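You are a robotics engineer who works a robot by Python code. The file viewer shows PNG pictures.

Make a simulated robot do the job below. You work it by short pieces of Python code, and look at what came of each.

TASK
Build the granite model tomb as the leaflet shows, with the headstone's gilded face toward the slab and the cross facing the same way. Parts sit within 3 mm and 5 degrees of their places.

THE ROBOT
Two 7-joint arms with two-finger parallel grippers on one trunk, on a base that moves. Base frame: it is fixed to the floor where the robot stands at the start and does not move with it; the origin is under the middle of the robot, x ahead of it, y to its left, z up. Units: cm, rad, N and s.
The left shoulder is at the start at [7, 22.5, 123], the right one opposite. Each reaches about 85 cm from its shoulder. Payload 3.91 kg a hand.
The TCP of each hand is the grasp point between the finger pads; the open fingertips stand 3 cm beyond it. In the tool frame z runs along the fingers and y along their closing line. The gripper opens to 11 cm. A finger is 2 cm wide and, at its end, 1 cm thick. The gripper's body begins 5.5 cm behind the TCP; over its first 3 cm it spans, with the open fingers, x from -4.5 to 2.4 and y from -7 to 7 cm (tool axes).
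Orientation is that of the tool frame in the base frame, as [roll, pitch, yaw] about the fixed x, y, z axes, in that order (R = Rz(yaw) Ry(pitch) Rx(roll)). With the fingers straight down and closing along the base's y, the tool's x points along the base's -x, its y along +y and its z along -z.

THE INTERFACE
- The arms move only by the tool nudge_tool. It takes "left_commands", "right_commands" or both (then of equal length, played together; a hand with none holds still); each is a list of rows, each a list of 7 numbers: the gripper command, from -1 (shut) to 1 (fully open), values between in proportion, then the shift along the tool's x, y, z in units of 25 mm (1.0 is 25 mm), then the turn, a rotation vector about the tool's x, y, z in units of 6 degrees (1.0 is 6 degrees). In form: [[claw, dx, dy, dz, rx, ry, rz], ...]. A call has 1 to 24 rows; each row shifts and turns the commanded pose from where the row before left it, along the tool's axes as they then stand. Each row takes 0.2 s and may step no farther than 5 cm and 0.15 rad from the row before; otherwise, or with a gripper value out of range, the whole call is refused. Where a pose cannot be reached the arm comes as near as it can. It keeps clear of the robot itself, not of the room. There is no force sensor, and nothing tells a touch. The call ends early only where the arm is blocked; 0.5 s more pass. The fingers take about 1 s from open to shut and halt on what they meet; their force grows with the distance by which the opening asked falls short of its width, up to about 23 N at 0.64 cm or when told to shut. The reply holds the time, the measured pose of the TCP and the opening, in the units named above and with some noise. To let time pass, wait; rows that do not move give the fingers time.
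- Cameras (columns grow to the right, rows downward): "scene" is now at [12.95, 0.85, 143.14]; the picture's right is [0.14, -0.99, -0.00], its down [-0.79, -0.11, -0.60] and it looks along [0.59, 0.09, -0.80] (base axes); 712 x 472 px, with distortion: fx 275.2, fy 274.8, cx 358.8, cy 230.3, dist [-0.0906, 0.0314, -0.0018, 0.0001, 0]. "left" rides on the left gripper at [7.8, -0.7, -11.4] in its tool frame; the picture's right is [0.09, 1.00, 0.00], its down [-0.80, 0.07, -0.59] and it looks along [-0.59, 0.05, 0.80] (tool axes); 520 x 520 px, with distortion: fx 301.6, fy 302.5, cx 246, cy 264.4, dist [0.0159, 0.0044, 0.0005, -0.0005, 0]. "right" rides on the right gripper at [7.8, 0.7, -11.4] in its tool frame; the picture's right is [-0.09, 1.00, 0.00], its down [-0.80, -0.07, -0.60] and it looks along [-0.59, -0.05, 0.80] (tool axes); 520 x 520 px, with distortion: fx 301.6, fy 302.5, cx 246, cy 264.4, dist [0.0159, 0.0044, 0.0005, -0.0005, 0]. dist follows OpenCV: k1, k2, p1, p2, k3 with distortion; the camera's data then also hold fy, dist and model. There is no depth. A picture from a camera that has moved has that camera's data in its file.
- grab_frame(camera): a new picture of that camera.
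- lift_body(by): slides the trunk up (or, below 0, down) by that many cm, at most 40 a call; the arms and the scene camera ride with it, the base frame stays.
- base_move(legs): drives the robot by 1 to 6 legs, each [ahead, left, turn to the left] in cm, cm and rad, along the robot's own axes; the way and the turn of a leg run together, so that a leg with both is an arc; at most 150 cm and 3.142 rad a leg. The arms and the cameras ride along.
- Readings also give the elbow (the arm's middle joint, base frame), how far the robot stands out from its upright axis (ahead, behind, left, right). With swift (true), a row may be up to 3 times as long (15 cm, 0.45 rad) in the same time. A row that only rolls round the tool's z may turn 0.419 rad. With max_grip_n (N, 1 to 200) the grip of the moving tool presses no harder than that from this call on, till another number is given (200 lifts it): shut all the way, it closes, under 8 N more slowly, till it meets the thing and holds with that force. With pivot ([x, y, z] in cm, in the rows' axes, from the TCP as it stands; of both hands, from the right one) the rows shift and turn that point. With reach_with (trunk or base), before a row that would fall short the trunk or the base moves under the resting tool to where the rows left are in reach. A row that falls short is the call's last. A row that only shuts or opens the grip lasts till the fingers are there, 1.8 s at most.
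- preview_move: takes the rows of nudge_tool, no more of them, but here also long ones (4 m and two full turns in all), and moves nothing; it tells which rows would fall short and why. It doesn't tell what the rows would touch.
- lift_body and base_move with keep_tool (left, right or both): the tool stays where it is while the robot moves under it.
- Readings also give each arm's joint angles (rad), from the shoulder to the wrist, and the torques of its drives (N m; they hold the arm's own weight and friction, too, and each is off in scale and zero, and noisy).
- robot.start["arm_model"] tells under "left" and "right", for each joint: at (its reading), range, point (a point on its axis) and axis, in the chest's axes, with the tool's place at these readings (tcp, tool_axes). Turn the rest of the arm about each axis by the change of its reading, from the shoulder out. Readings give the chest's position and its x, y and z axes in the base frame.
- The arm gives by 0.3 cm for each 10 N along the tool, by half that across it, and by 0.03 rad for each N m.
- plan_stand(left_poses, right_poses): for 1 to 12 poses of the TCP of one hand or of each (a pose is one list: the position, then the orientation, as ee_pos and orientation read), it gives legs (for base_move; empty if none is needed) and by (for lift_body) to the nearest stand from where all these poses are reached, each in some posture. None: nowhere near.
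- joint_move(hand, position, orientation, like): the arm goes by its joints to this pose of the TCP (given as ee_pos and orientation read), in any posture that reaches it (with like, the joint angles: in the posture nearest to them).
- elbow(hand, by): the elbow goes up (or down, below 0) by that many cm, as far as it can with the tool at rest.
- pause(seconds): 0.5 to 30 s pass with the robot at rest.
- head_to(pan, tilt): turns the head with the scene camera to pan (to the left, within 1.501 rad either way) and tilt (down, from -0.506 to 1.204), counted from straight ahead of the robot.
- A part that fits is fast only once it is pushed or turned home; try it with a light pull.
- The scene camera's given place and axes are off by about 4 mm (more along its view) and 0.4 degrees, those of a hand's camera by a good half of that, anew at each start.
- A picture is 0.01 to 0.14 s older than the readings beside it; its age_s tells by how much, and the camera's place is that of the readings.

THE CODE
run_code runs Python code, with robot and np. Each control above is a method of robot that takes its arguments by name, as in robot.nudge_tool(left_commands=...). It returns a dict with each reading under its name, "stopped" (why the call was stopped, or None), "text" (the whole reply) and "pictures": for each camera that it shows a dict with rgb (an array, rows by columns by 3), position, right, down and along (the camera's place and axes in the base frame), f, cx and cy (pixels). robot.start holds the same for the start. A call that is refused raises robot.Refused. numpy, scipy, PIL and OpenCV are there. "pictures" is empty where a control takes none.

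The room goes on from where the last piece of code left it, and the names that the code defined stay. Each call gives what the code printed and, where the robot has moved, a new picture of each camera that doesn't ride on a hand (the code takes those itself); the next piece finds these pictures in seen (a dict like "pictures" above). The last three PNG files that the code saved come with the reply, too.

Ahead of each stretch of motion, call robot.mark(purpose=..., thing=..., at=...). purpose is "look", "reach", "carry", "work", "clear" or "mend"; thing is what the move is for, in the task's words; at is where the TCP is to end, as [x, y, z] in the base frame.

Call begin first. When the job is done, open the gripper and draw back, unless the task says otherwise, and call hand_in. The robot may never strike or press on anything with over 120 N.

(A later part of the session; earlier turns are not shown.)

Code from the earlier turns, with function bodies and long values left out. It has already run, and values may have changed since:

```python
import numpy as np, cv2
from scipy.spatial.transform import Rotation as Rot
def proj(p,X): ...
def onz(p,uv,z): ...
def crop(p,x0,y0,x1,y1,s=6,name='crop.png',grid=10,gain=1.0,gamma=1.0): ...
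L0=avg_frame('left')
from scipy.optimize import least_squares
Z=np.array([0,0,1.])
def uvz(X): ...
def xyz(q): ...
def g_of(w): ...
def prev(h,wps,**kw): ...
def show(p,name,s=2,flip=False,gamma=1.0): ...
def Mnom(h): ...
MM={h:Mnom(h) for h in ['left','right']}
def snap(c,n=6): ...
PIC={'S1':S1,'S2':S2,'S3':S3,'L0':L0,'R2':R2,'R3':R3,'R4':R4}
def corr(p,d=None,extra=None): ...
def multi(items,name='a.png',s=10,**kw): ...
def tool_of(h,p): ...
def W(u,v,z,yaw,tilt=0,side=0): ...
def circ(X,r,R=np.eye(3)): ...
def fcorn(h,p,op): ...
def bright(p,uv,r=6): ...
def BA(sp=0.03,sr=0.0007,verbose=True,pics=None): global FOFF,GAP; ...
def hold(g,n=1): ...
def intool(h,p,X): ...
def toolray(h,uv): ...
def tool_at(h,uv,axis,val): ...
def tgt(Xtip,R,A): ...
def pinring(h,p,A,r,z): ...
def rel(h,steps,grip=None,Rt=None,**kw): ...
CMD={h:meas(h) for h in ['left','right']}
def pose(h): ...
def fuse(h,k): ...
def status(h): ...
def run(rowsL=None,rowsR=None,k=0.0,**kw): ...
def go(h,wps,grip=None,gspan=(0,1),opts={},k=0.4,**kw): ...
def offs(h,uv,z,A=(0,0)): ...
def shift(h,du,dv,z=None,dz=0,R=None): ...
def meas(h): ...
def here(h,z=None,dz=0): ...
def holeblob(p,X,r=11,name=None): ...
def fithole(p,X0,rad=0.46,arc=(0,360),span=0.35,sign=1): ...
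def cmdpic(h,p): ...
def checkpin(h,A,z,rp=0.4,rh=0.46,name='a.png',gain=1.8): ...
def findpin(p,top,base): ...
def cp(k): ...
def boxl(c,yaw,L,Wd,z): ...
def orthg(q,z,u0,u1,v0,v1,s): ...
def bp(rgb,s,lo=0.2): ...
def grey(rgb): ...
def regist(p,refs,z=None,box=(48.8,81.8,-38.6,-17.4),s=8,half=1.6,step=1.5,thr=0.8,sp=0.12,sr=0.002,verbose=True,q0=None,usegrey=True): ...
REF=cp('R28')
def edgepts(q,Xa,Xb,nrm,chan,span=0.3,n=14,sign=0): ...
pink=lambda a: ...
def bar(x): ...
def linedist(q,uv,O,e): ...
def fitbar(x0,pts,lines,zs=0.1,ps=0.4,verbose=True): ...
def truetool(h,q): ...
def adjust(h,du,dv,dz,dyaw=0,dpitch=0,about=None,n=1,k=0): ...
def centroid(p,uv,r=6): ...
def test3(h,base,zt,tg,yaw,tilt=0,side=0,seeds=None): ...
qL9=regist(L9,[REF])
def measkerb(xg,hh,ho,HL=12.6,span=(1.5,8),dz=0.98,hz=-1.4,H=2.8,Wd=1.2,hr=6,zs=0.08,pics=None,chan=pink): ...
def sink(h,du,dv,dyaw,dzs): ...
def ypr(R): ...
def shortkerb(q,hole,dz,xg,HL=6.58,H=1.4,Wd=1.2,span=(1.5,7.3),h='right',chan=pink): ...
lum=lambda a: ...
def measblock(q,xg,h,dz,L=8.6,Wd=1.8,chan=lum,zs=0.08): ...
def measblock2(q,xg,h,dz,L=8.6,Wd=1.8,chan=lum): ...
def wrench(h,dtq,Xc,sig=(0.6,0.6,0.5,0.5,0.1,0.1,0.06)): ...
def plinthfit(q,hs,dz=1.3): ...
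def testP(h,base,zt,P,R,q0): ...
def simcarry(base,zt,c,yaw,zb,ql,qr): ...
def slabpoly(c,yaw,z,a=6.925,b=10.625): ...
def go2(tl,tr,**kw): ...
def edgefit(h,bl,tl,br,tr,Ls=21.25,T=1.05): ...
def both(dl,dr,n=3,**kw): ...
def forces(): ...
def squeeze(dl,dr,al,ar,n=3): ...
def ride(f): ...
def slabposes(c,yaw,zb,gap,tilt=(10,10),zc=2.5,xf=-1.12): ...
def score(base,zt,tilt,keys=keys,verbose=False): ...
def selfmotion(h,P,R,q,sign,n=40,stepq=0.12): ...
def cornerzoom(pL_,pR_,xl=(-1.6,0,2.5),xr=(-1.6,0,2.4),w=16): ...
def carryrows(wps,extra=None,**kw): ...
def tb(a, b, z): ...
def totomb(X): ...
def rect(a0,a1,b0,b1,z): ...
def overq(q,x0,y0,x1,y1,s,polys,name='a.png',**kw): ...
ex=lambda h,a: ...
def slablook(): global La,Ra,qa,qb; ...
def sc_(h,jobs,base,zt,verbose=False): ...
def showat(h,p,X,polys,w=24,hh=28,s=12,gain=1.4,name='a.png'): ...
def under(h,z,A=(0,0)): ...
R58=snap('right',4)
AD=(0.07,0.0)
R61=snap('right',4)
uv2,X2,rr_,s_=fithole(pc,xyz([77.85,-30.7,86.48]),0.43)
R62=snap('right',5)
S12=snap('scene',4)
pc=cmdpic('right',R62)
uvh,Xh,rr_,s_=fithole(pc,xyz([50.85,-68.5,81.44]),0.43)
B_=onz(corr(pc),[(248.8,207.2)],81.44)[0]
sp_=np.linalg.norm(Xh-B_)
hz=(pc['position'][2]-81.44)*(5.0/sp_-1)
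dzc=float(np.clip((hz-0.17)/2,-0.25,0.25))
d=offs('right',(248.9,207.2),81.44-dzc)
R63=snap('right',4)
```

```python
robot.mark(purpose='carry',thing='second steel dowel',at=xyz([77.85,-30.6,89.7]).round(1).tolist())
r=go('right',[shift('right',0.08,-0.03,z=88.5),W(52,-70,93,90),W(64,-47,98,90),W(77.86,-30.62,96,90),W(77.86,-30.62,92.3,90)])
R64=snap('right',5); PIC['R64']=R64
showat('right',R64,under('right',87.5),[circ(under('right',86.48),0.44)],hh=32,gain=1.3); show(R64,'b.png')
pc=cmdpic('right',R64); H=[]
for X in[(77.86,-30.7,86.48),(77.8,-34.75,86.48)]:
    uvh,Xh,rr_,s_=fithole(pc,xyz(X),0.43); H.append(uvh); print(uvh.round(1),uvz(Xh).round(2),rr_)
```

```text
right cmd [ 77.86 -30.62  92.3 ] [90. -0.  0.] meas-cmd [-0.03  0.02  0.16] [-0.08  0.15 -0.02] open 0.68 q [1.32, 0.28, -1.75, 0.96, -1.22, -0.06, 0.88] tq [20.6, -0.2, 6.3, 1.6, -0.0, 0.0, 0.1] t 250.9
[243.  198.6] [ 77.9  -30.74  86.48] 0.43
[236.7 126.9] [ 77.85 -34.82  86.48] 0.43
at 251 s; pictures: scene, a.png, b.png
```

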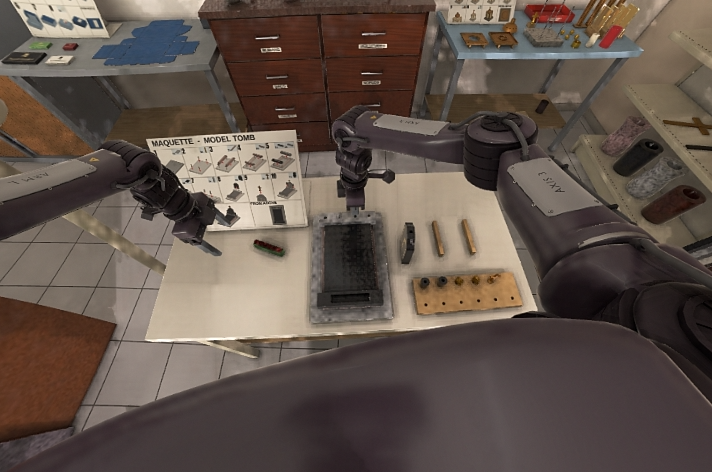

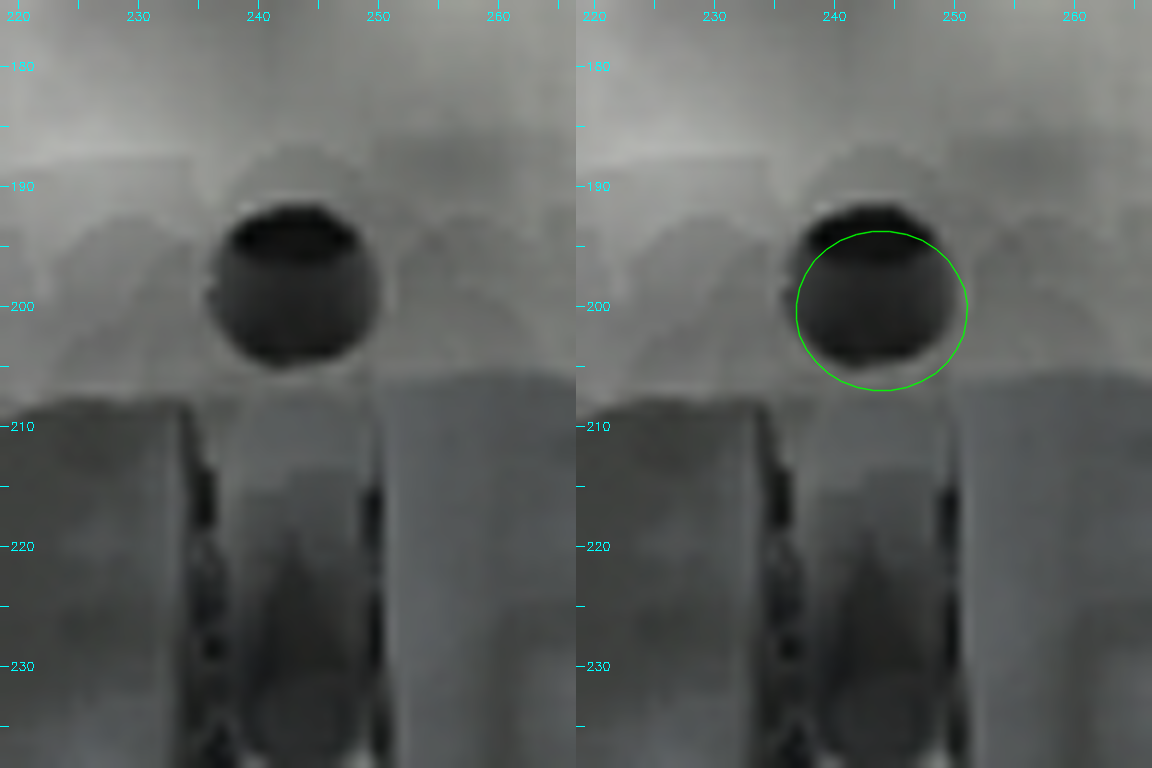

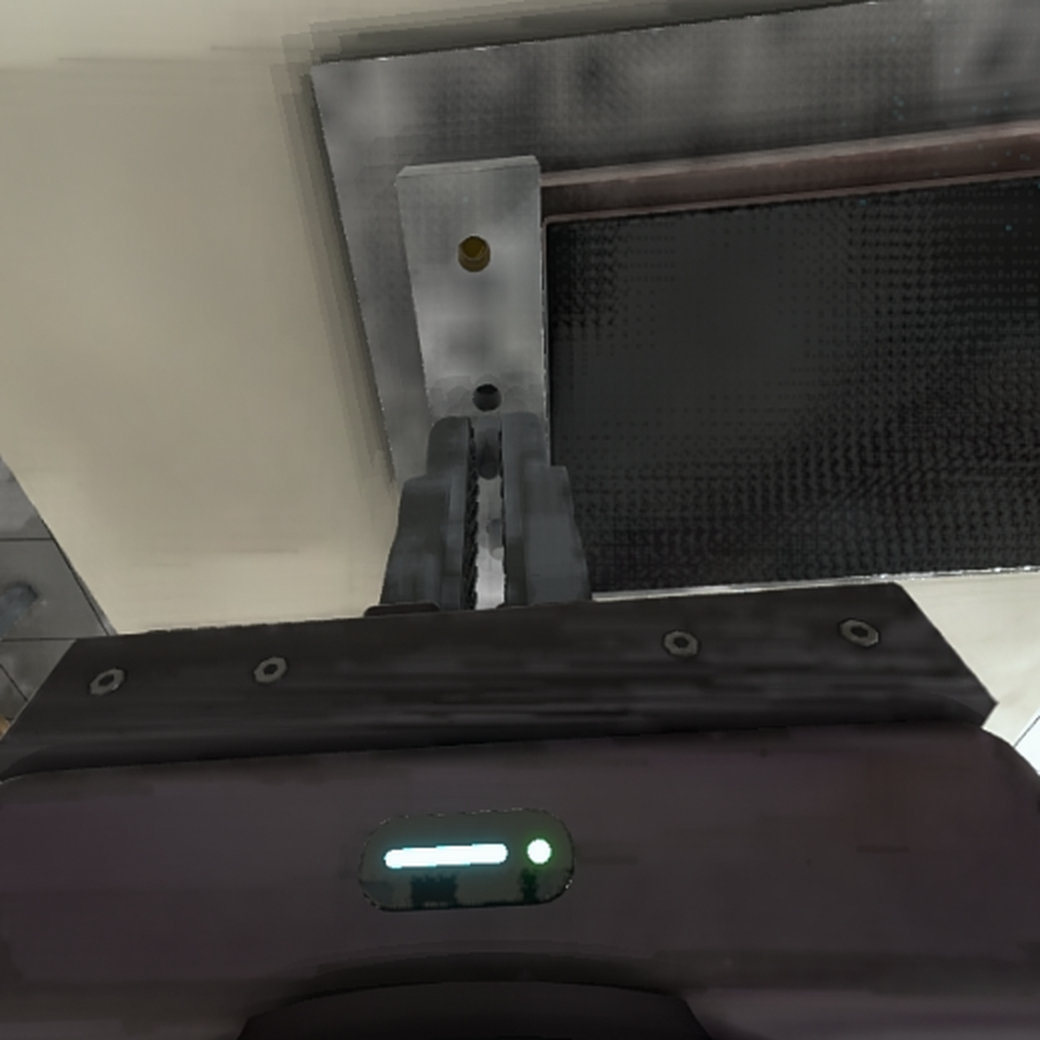

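```python
AD=(0.04,0.0); d=offs('right',H[0],86.48,AD); print(d)
dH=onz(corr(pc),[H[0]],86.48)[0]-onz(corr(pc),[H[1]],86.48)[0]
r=go('right',[shift('right',d[0],d[1],z=91.2)],vmax=0.8,acc=0.5,k=0)
R65=snap('right',4); pc=cmdpic('right',R65); uv2,X2,rr_,s_=fithole(pc,xyz([77.85,-34.8,86.48]),0.43)
e=uvz(X2+dH-under('right',86.48,AD)); print('left over',e.round(2))
showat('right',R65,under('right',87.2),[circ(under('right',86.48,AD),0.44)],w=18,hh=20,s=16,gain=1.6,name='b.png')
if np.abs(e[:2]).max()<0.16:
    r=sink('right',e[0]*0.7,e[1]*0.7,0,[0.2,0.55,0.9,1.25,1.5,1.72])
    R66=snap('right',4); multi([(R61,244,222,20,24),(R66,244,222,20,24)],'a.png',s=14,grid=5,gain=2.0)
```

```text
[ 0.04406503 -0.08755755]
right cmd [ 77.89 -30.7   91.2 ] [89.97  0.06 -0.01] meas-cmd [ 0.02 -0.07 -0.05] [-0.05  0.02 -0.04] open 0.68 q [1.3, 0.27, -1.76, 0.92, -1.2, -0.06, 0.86] tq [20.7, -0.3, 5.7, 1.5, 0.1, 0.1, 0.0] t 251.8
left over [-0.04  0.15  0.  ]
right cmd [ 77.87 -30.59  89.48] [89.97  0.06 -0.01] meas-cmd [-0.14 -0.03  0.34] [ 0.    0.08 -0.06] open 0.68 q [1.27, 0.24, -1.77, 0.87, -1.18, -0.06, 0.84] tq [16.2, -1.4, 4.3, 1.6, 0.7, 0.2, -0.0] t 253.2
at 253 s; pictures: scene, b.png, a.png
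```

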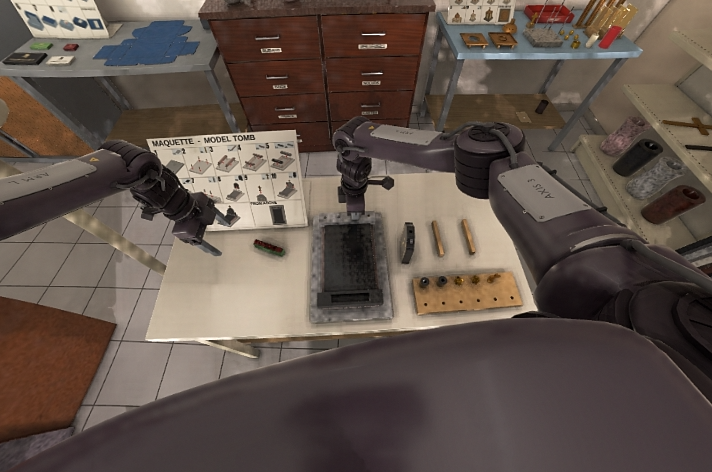

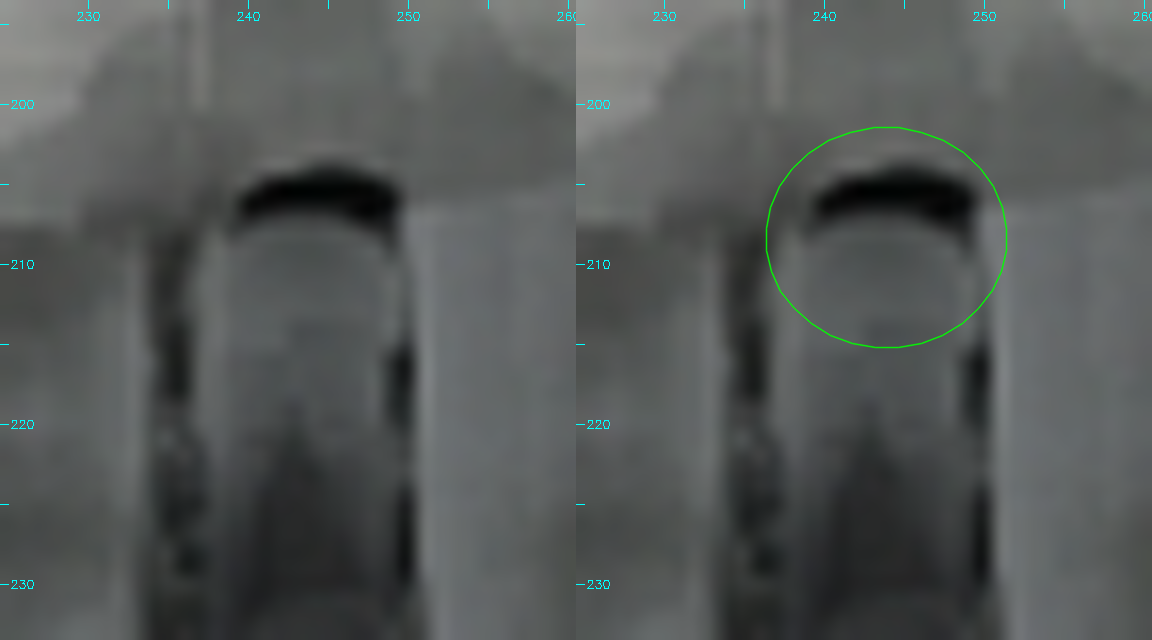

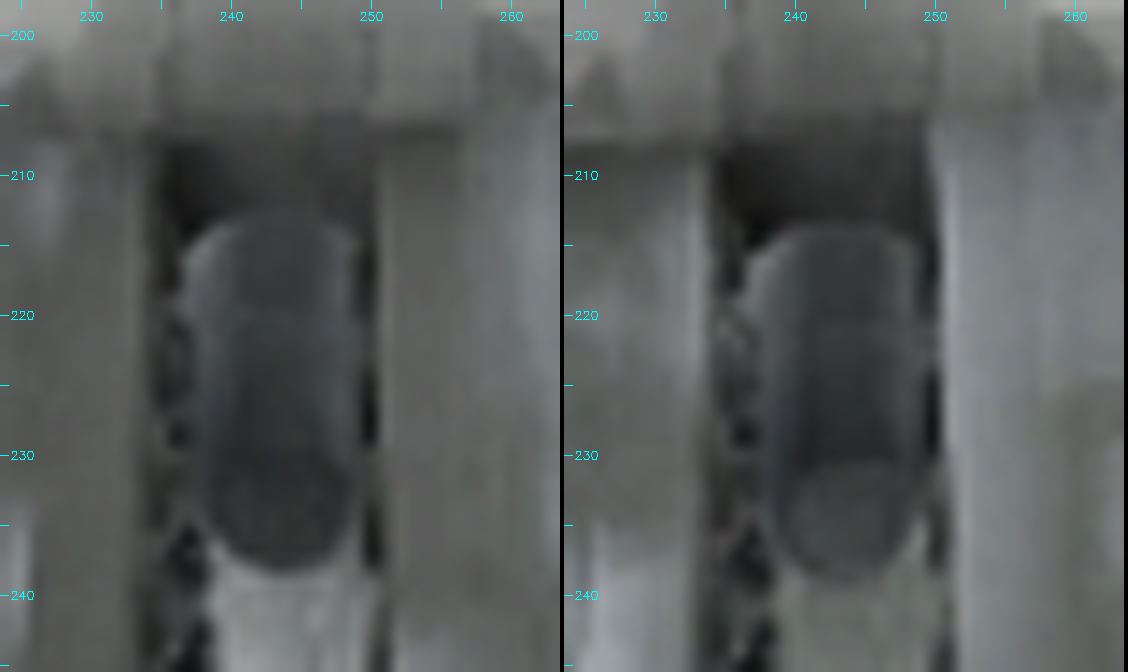

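```python
robot.mark(purpose='clear',thing='second steel dowel',at=xyz([77.9,-30.6,93]).round(1).tolist())
r=rel('right',[(0,0,0.25),(0,0,0),(0,0,0)],grip=g_of(2.2))
robot.mark(purpose='reach',thing='headstone',at=xyz([68.6,-45.34,88.5]).round(1).tolist())
r=go('right',[here('right',93),W(73,-38,97,90),W(68.6,-45.34,96.3,90)],grip=1.0,gspan=(0.15,0.9),vmax=3.2)
R67=snap('right',6); PIC['R67']=R67; show(R67,'a.png',gamma=0.75)
S13=snap('scene',4); crop(S13,300,200,400,240,12,'b.png',gain=1.3)
```

```text
right cmd [ 77.87 -30.59  89.73] [89.97  0.06 -0.01] meas-cmd [ 0.02  0.01 -0.14] [ 0.1  -0.03 -0.16] open 2.26 q [1.27, 0.24, -1.77, 0.87, -1.17, -0.06, 0.84] tq [21.5, 0.1, 5.8, 1.6, 0.0, 0.0, 0.1] t 254.1
right cmd [ 68.6  -45.34  96.3 ] [90. -0.  0.] meas-cmd [-0.3   0.18  0.32] [ 0.02 -0.03 -0.16] open 11.02 q [1.37, 0.92, -1.75, 1.73, -1.25, -0.18, 0.99] tq [15.9, 0.6, 7.5, 1.9, -0.1, 0.1, 0.0] t 256.7
at 257 s; pictures: scene, a.png, b.png
```

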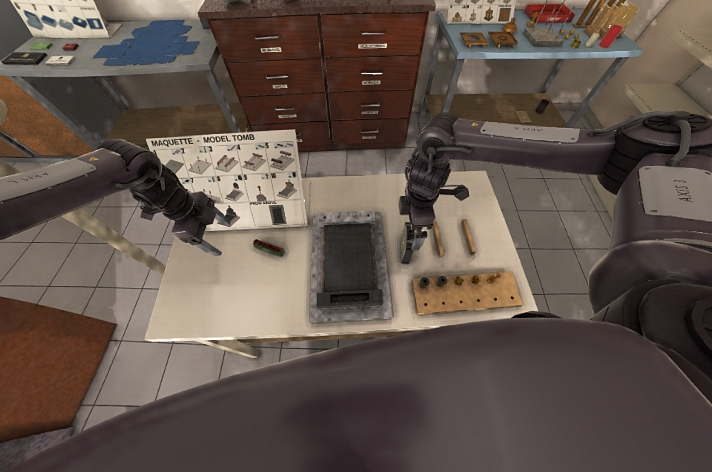

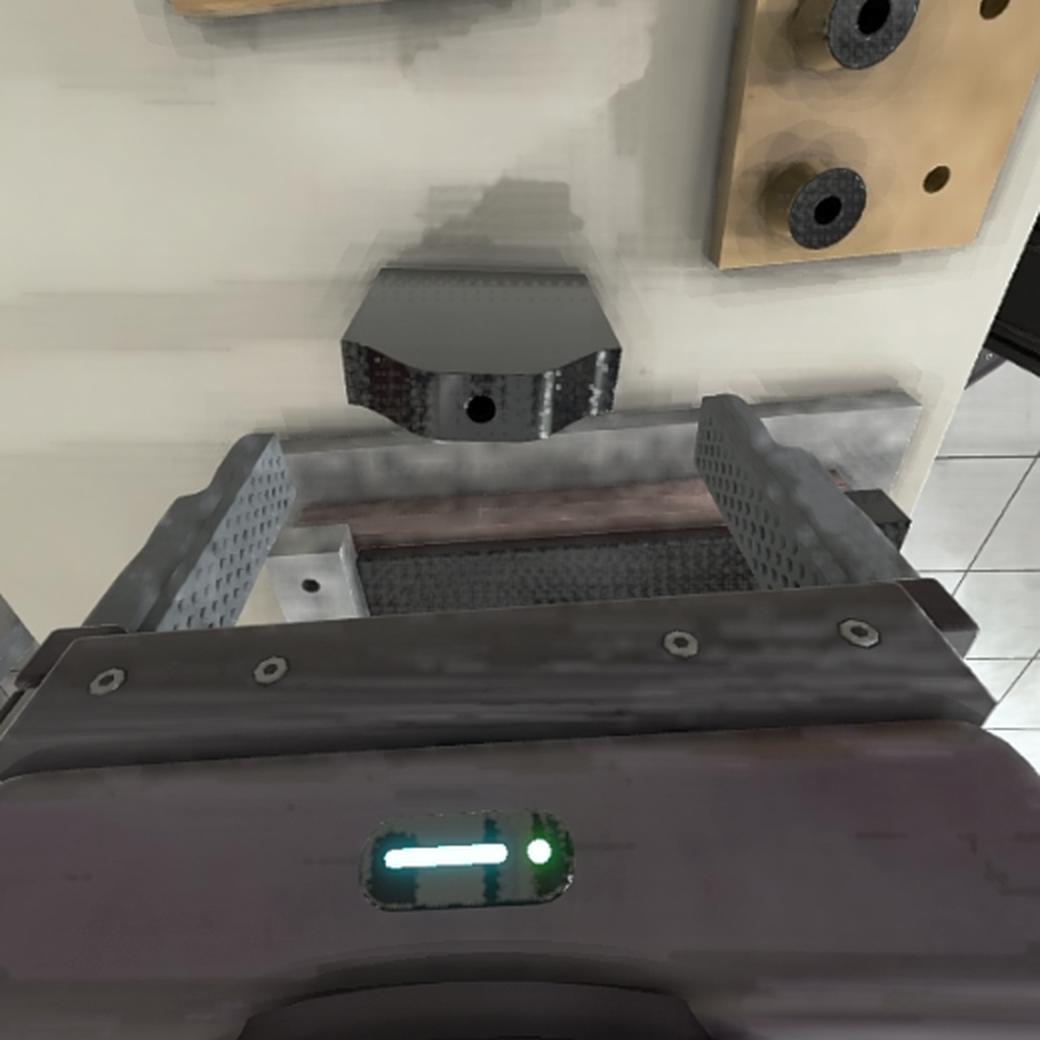

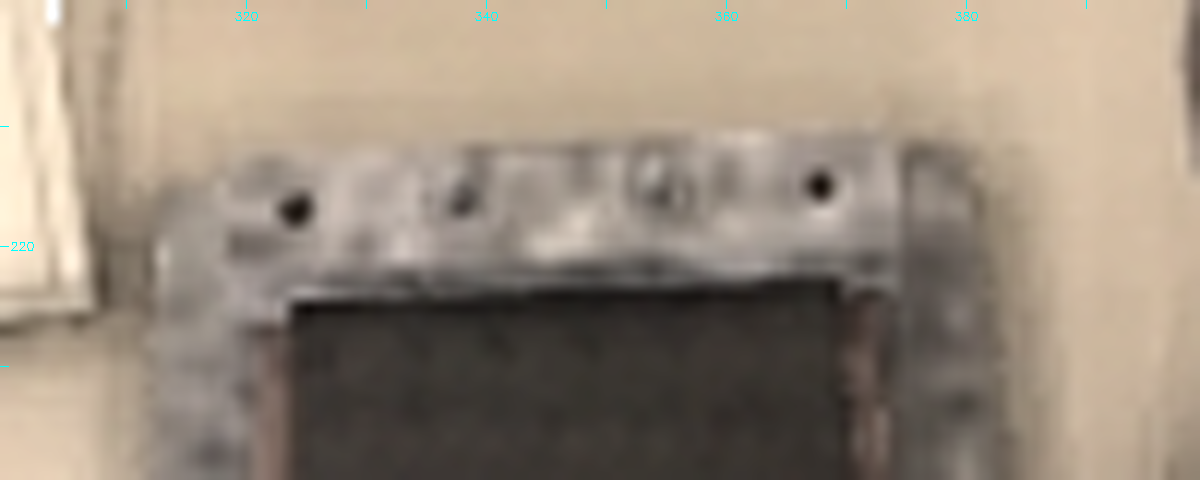

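```python
crop(R67,160,125,320,230,9,'a.png',grid=5,gain=1.2,gamma=0.8)
```

```text
at 257 s; pictures: a.png
```

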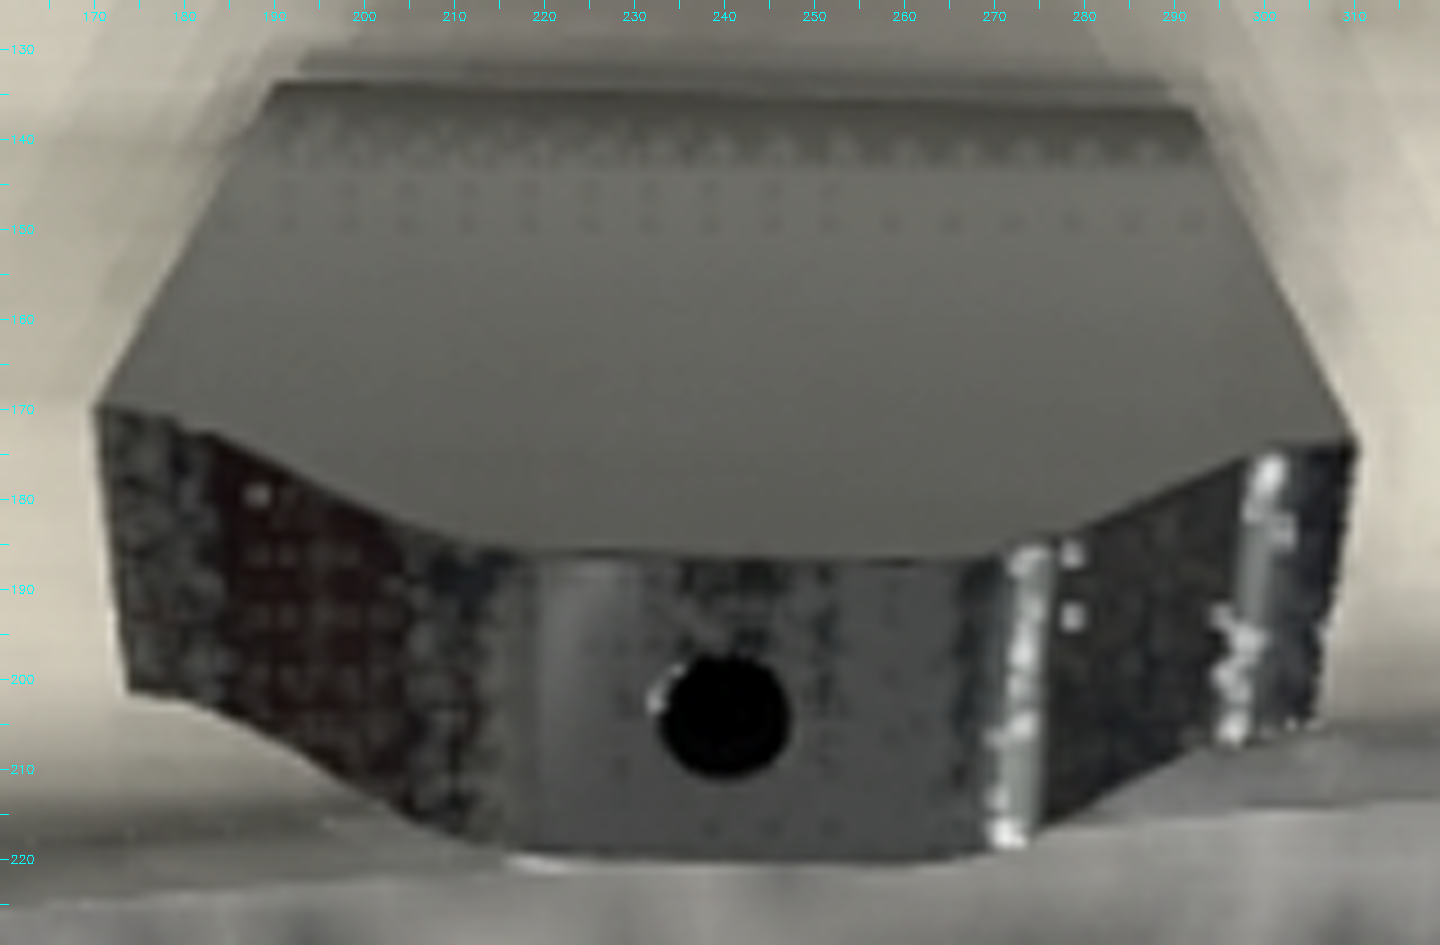

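```python
q67=regist(R67,[REF,qL9],box=(48.8,81.8,-39.5,-34.5),half=0.9,step=0.8)
Pt,Rt=truetool('right',q67); print('true tool',uvz(Pt).round(2),ypr(Rt),'cmd',uvz(CMD['right'][0]).round(2))
obsH=np.array([(190.1,133.5),(292.2,136.6),(169.8,169.3),(310.6,173.4),(173.9,201.3),(306,205),(239.9,204.2)])
def hspts(x):
    u,v,y,w,t,zs,zt=x; e=xyz([np.cos(y),np.sin(y),0]); n=xyz([-np.sin(y),np.cos(y),0]); c=xyz([u,v,0])
    return np.array([c+e*w/2-n*t/2+Z*79.85,c-e*w/2-n*t/2+Z*79.85,c+e*w/2-n*t/2+Z*zs,c-e*w/2-n*t/2+Z*zs,c+e*w/2+n*t/2+Z*zs,c-e*w/2+n*t/2+Z*zs,c+Z*zt])
so=least_squares(lambda x:(proj(q67,hspts(x))-obsH).ravel(),[68.6,-45.3,0,9,2.2,89.4,91.45]); HSX=so.x; print(so.x.round(3),np.degrees(so.x[2]).round(2),so.fun.round(1))
for px,z_ in[((413.5,105),84.83),((436.5,8),84.83),((468,89.5),81.44)]: print(uvz(onz(q67,[px],z_)[0]).round(2))
```

```text
right n 53 med px 0.35 moved [ 0.05 -0.08 -0.13] [ 0.03 -0.05 -0.09]
true tool [ 68.38 -45.22  96.49] [90.09 -0.06 -0.18] cmd [ 68.48 -45.27  96.43]
[ 68.596 -45.374  -0.117   8.948   2.173  88.924  91.38 ] -6.68 [ 0.1 -0.1  0.2  0.   0.   0.1  0.1  0.  -0.1  0.1 -0.3 -0.2  0.1  0. ]
[ 56.48 -48.48  84.83]
[ 56.45 -53.43  84.83]
[ 51.02 -48.46  81.44]
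at 257 s; pictures: none, as the robot has not moved
```

```python
r=go('right',[W(68.7,-45.42,93,83.25),W(68.7,-45.42,88.15,83.25)],vmax=2.5,acc=1.0,k=0)
r=run(rowsR=hold(-1))
R68=snap('right',6); PIC['R68']=R68; crop(R68,110,130,390,300,5,'a.png',grid=10,gain=1.2,gamma=0.8)
```

```text
right cmd [ 68.7  -45.42  88.15] [83.25 -0.    0.  ] meas-cmd [ 0.2  -0.19  0.01] [0.21 0.01 0.04] open 11.02 q [1.2, 0.83, -1.78, 1.53, -1.07, -0.23, 0.97] tq [15.9, 2.0, 6.9, 2.1, 0.0, 0.1, -0.0] t 258.2
right cmd [ 68.7  -45.42  88.15] [83.25 -0.    0.  ] meas-cmd [ 0.17 -0.25 -0.05] [ 0.23 -0.21 -0.06] open 8.99 q [1.2, 0.82, -1.78, 1.52, -1.08, -0.22, 0.97] tq [16.6, 1.6, 7.1, 1.8, 0.6, -0.2, 0.0] t 259.4
at 259 s; pictures: scene, a.png
```

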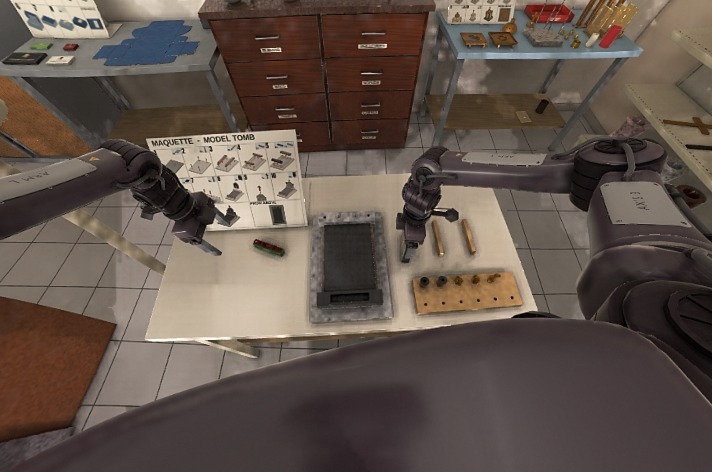

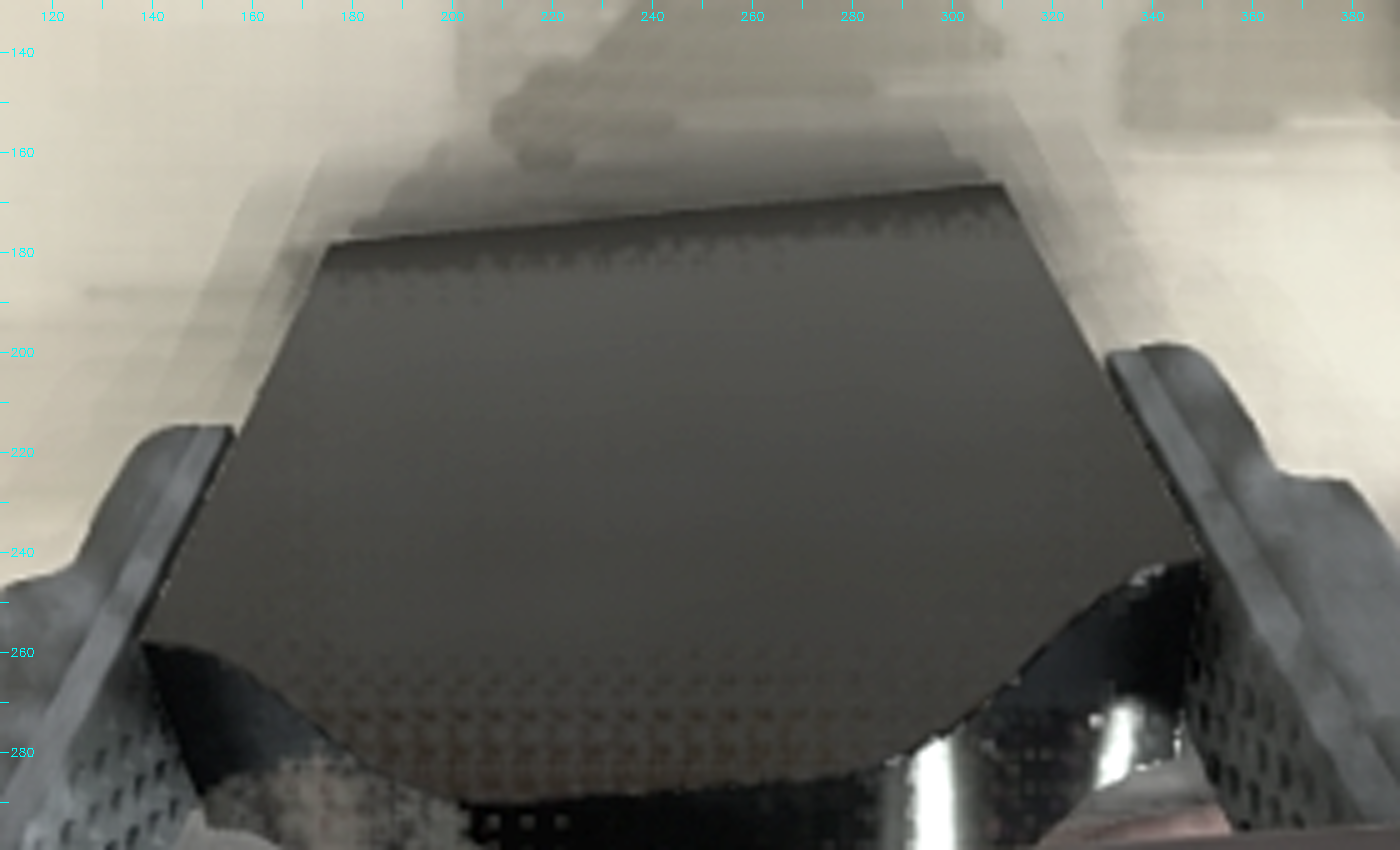

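```python
robot.mark(purpose='carry',thing='headstone',at=xyz([77.88,-28.15,94.8]).round(1).tolist())
wp=[W(68.8,-45.4,95,86),W(71,-42,99.5,115),W(77.7,-28.15,99.5,179.4),W(77.7,-28.15,98.4,179.4)]
t=prev('right',wp,vmax=3.0,wmax=0.13,acc=1.0)['text']
if 'every row' in t:
    r=go('right',wp,vmax=3.0,wmax=0.13,acc=1.0)
    R69=snap('right',6); PIC['R69']=R69; crop(R69,110,110,390,300,5,'a.png',grid=10,gain=1.2,gamma=0.8); show(R69,'b.png')
    S14=snap('scene',4); crop(S14,290,150,410,260,8,'c.png',gain=1.5)
```

```text
18 every row is in reach
right cmd [ 77.7  -28.15  98.4 ] [179.4  -0.    0. ] meas-cmd [-0.05 -0.01 -0.24] [ 0.14  0.35 -0.13] open 8.99 q [1.56, 0.24, -1.99, 1.11, -1.18, 0.16, -0.46] tq [24.8, 0.1, 7.7, -0.1, -0.1, 0.0, 0.0] t 264.0
at 264 s; pictures: scene, a.png, b.png, c.png
```

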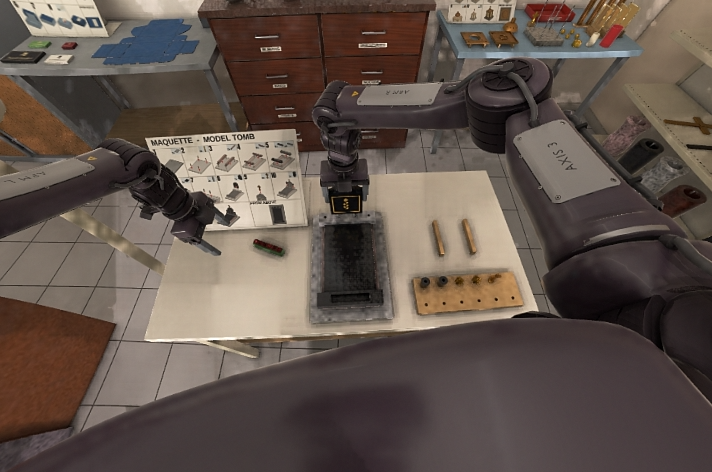

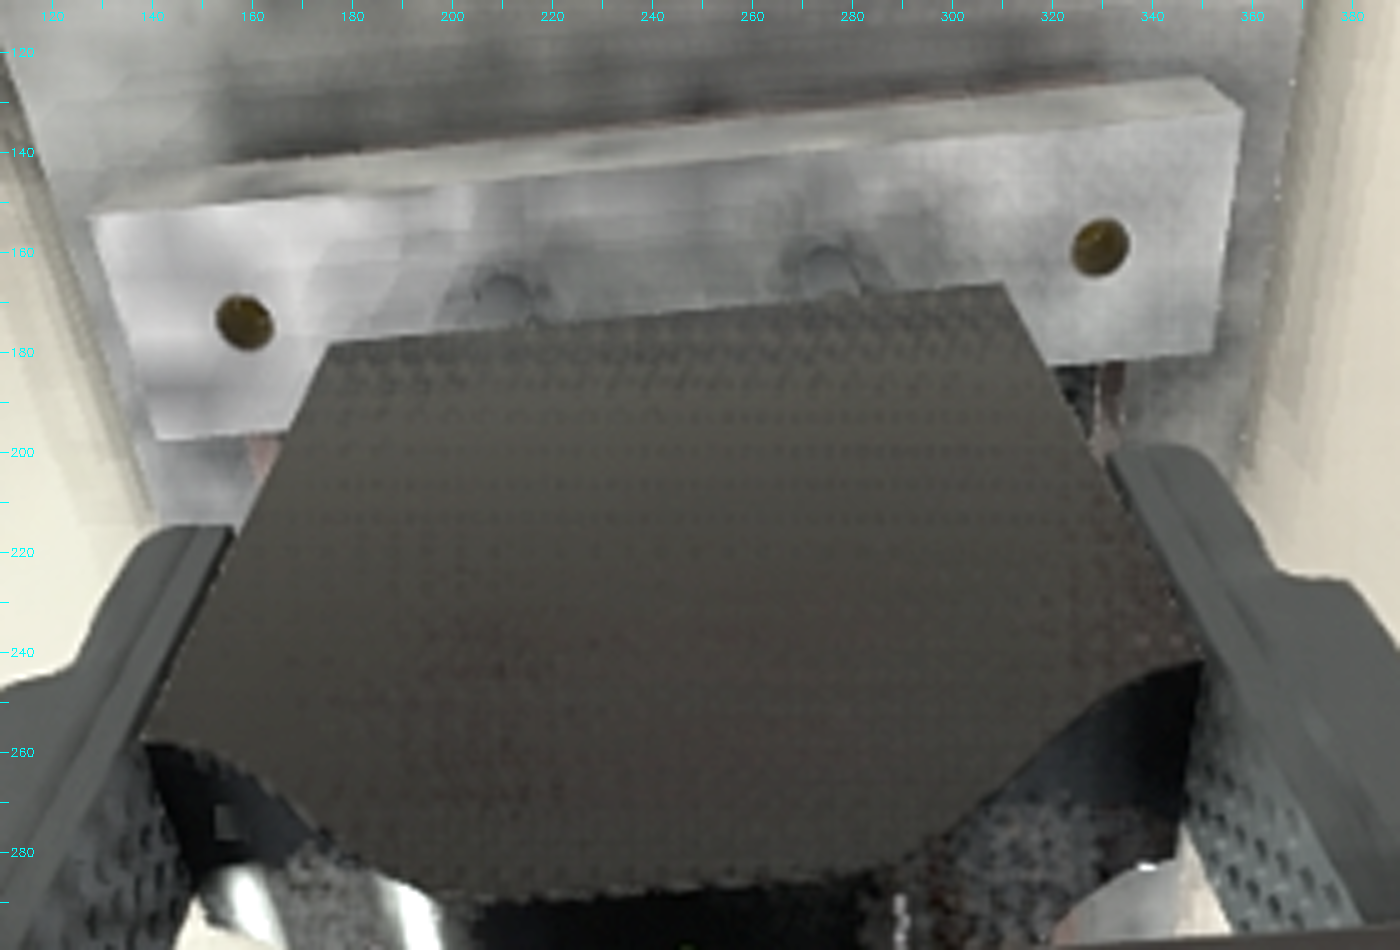

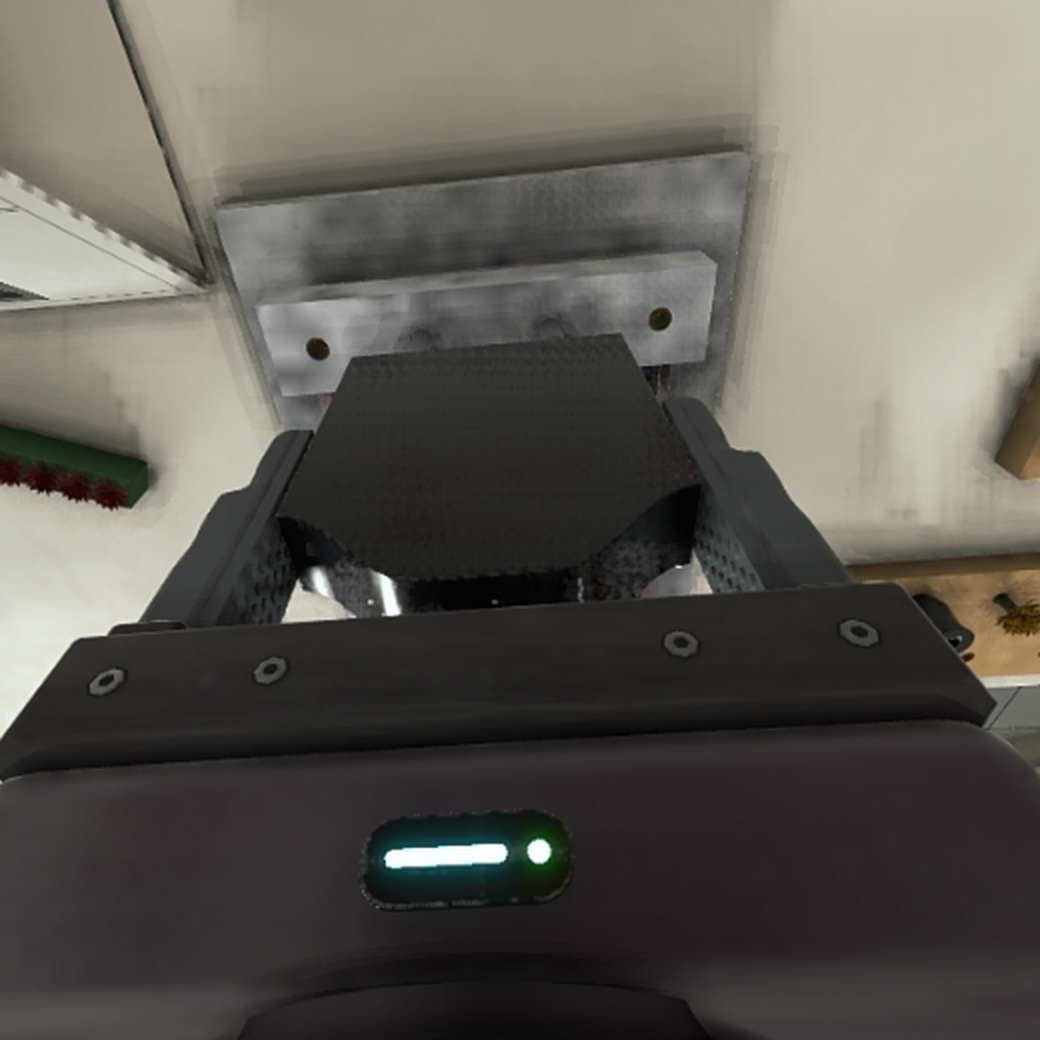

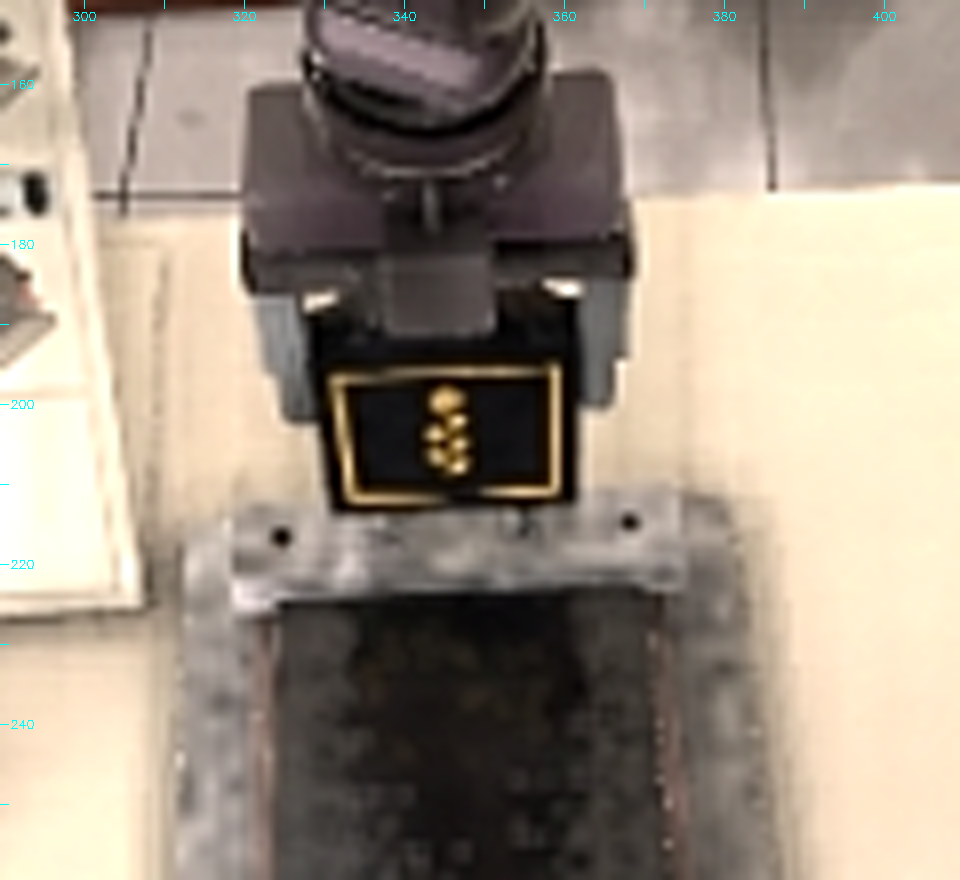

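```python
def toolcam(h):
    q=dict(L0); q['cam']=h; q['position']=MM[h][1]-FOFF[h]; q['right'],q['down'],q['along']=MM[h][0].T; return corr(q)
qT=toolcam('right')
ob_=np.array([(175.2,177.8),(310.2,165.9),(137.2,257.2),(350.2,241.3)])
def hst(x):
    R=Rot.from_rotvec(x[3:6]).as_matrix(); w=x[6]
    return x[:3]+np.array([[1.087,-w/2,0],[1.087,w/2,0],[1.087,-w/2,-9.07],[1.087,w/2,-9.07]])@R.T
so=least_squares(lambda x:np.r_[(proj(qT,hst(x))-ob_).ravel()/0.3,(x[2]-8.3)/0.1,(x[6]-8.97)/0.04],[0,0,8.3,0,0,0,8.97]); HT=so.x; print(so.x[:3].round(2),np.degrees(so.x[3:6]).round(2),so.x[6].round(2),so.fun.round(1))
def hsalign(p):
    pc=cmdpic('right',p); q=corr(pc); Hs=[fithole(pc,xyz(X),0.43,span=0.45)[0] for X in[(77.95,-21.55,86.48),(77.8,-34.75,86.48)]]
    X=onz(q,Hs,86.48); sc=13.18/np.linalg.norm(X[0]-X[1]); dz=(q['position'][2]-86.48)*(sc-1)
    P,R=CMD['right']; B_=P+R@HT[:3]; e=R@Rot.from_rotvec(HT[3:6]).as_matrix()@[0,-1,0]
    for nm,zz in(('nominal z',86.48),('by spacing',86.48-dz)):
        X=onz(q,Hs,zz); c=X.mean(0); d=uvz(X[0]-X[1]); ee=uvz(e)
        print(nm,'shift',uvz(c-B_).round(2),'dyaw',np.degrees(np.arctan2(d[1],d[0])-np.arctan2(ee[1],ee[0])).round(2))
    print('foot axis z',uvz(R@Rot.from_rotvec(HT[3:6]).as_matrix()@[0,0,1]).round(4),'meas',ypr(meas('right')[1]))
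    return Hs
hsalign(R69)
multi([(R69,175,178,10,10),(R69,310,166,10,10),(R69,138,257,10,10),(R69,350,241,10,10)],'a.png',s=18,grid=5,gain=1.5)
```

```text
[-0.16 -0.04  8.26] [0.28 0.21 0.23] 8.96 [-0.5 -0.3  0.7  0.5  0.2  0.3 -0.3 -0.4 -0.4 -0.3]
nominal z shift [ 0.21  0.03 -3.56] dyaw 0.12
by spacing shift [ 0.24  0.02 -3.47] dyaw 0.12
foot axis z [ 0.0061  0.0039 -1.    ] meas [179.54   0.35  -0.13]
at 264 s; pictures: a.png
```

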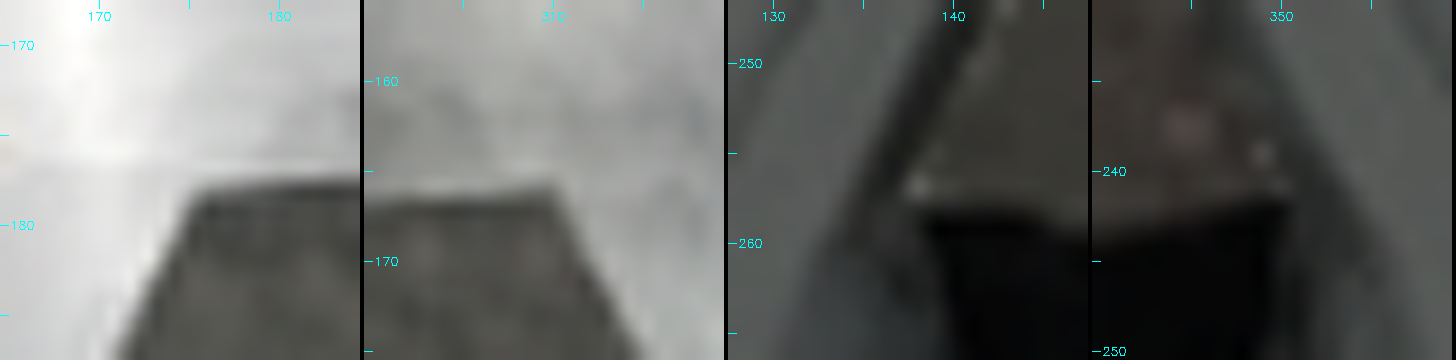

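```python
r=adjust('right',0.22,0.02,-1.65,dyaw=0.1,n=3)
R70=snap('right',5); Hs=hsalign(R70); crop(R70,110,130,390,230,5,'a.png',grid=10,gain=1.2,gamma=0.8)
```

```text
right cmd [ 77.9  -28.13  96.65] [179.56   0.14  -0.05] meas-cmd [-0.03 -0.3   0.03] [-0.01  0.16 -0.12] open 8.99 q [1.53, 0.23, -2.0, 1.07, -1.16, 0.16, -0.48] tq [24.3, -0.7, 7.3, -0.3, 0.0, 0.1, -0.0] t 265.0
nominal z shift [ 0.11  0.22 -1.91] dyaw 0.15
by spacing shift [ 0.08  0.22 -1.99] dyaw 0.15
foot axis z [ 0.0061  0.0039 -1.    ] meas [179.55   0.3   -0.17]
at 265 s; pictures: scene, a.png
```

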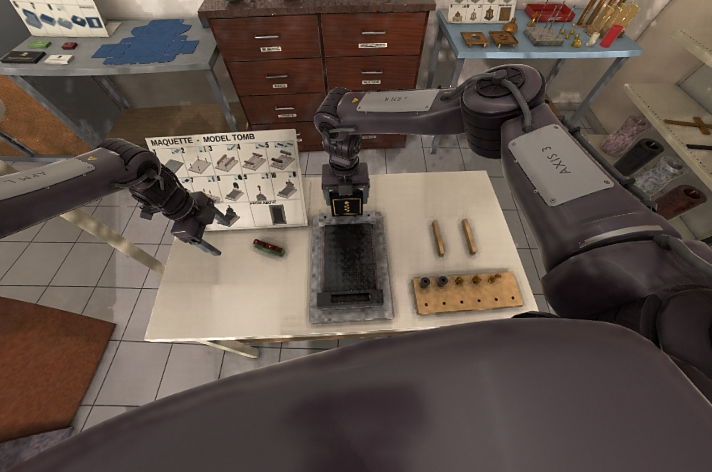

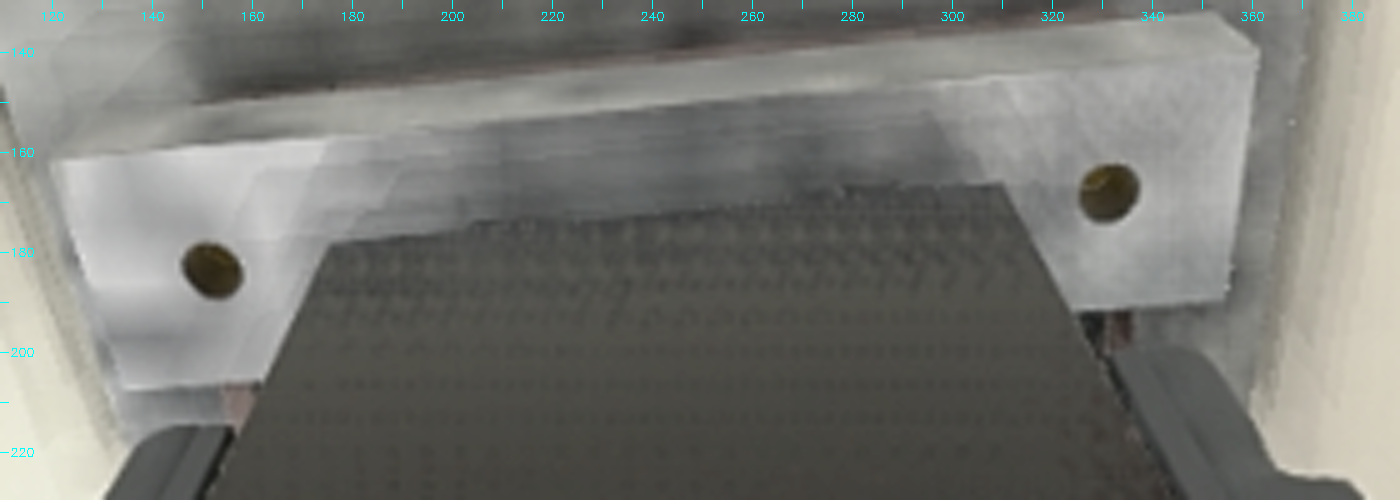

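```python
r=sink('right',0.09,0.2,0.1,[0.15,0.3])
R71=snap('right',5); Hs=hsalign(R71)
```

```text
right cmd [ 77.99 -27.93  96.35] [179.66   0.14  -0.05] meas-cmd [ 0.08 -0.03 -0.01] [-0.11  0.18 -0.07] open 8.99 q [1.52, 0.21, -2.01, 1.05, -1.15, 0.17, -0.48] tq [23.8, -0.4, 7.0, -0.6, -0.0, 0.1, -0.0] t 265.8
nominal z shift [-0.06 -0.11 -1.61] dyaw 0.09
by spacing shift [-0.09 -0.11 -1.67] dyaw 0.09
foot axis z [ 0.0061  0.0039 -1.    ] meas [179.55   0.32  -0.12]
at 266 s; pictures: scene
```

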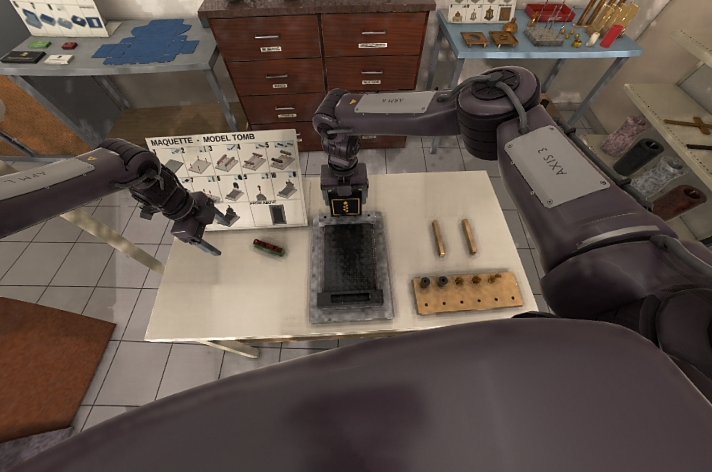

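```python
r=sink('right',-0.05,-0.09,0.05,[0.1,0.3,0.5,0.7])
R72=snap('right',4); Hs=hsalign(R72)
```

```text
right cmd [ 77.94 -28.02  95.65] [179.71   0.14  -0.05] meas-cmd [-0.04 -0.06 -0.05] [-0.2   0.18 -0.05] open 8.99 q [1.51, 0.21, -2.01, 1.04, -1.14, 0.16, -0.49] tq [24.1, -0.6, 7.0, -0.3, 0.1, 0.0, 0.0] t 267.0
nominal z shift [-0.03  0.03 -0.91] dyaw 0.09
by spacing shift [-0.04  0.03 -0.94] dyaw 0.09
foot axis z [ 0.0061  0.0039 -1.    ] meas [179.51   0.32  -0.1 ]
at 267 s; pictures: scene
```

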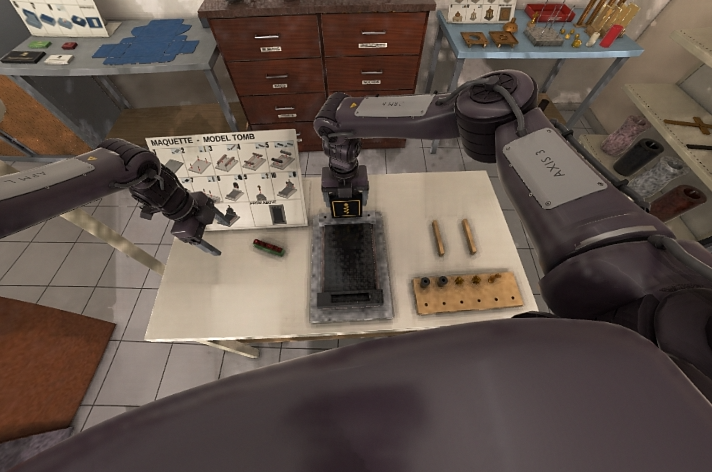

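```python
r=sink('right',0,0,0,[0.3,0.6,0.9,1.15,1.4])
R73=snap('right',4); Hs=hsalign(R73); crop(R73,100,140,400,270,5,'a.png',grid=10,gain=1.2,gamma=0.8)
```

```text
right cmd [ 77.94 -28.02  94.25] [179.71   0.14  -0.05] meas-cmd [ 0.09 -0.1   0.56] [-0.25  0.21 -0.18] open 8.99 q [1.49, 0.19, -2.02, 1.0, -1.13, 0.17, -0.5] tq [17.2, -1.4, 4.9, 0.4, 0.5, 0.2, -0.0] t 268.2
nominal z shift [ 0.15 -0.01  0.49] dyaw 0.21
by spacing shift [-0.1   0.01 -0.09] dyaw 0.21
foot axis z [ 0.0061  0.0039 -1.    ] meas [179.46   0.35  -0.23]
at 268 s; pictures: scene, a.png
```

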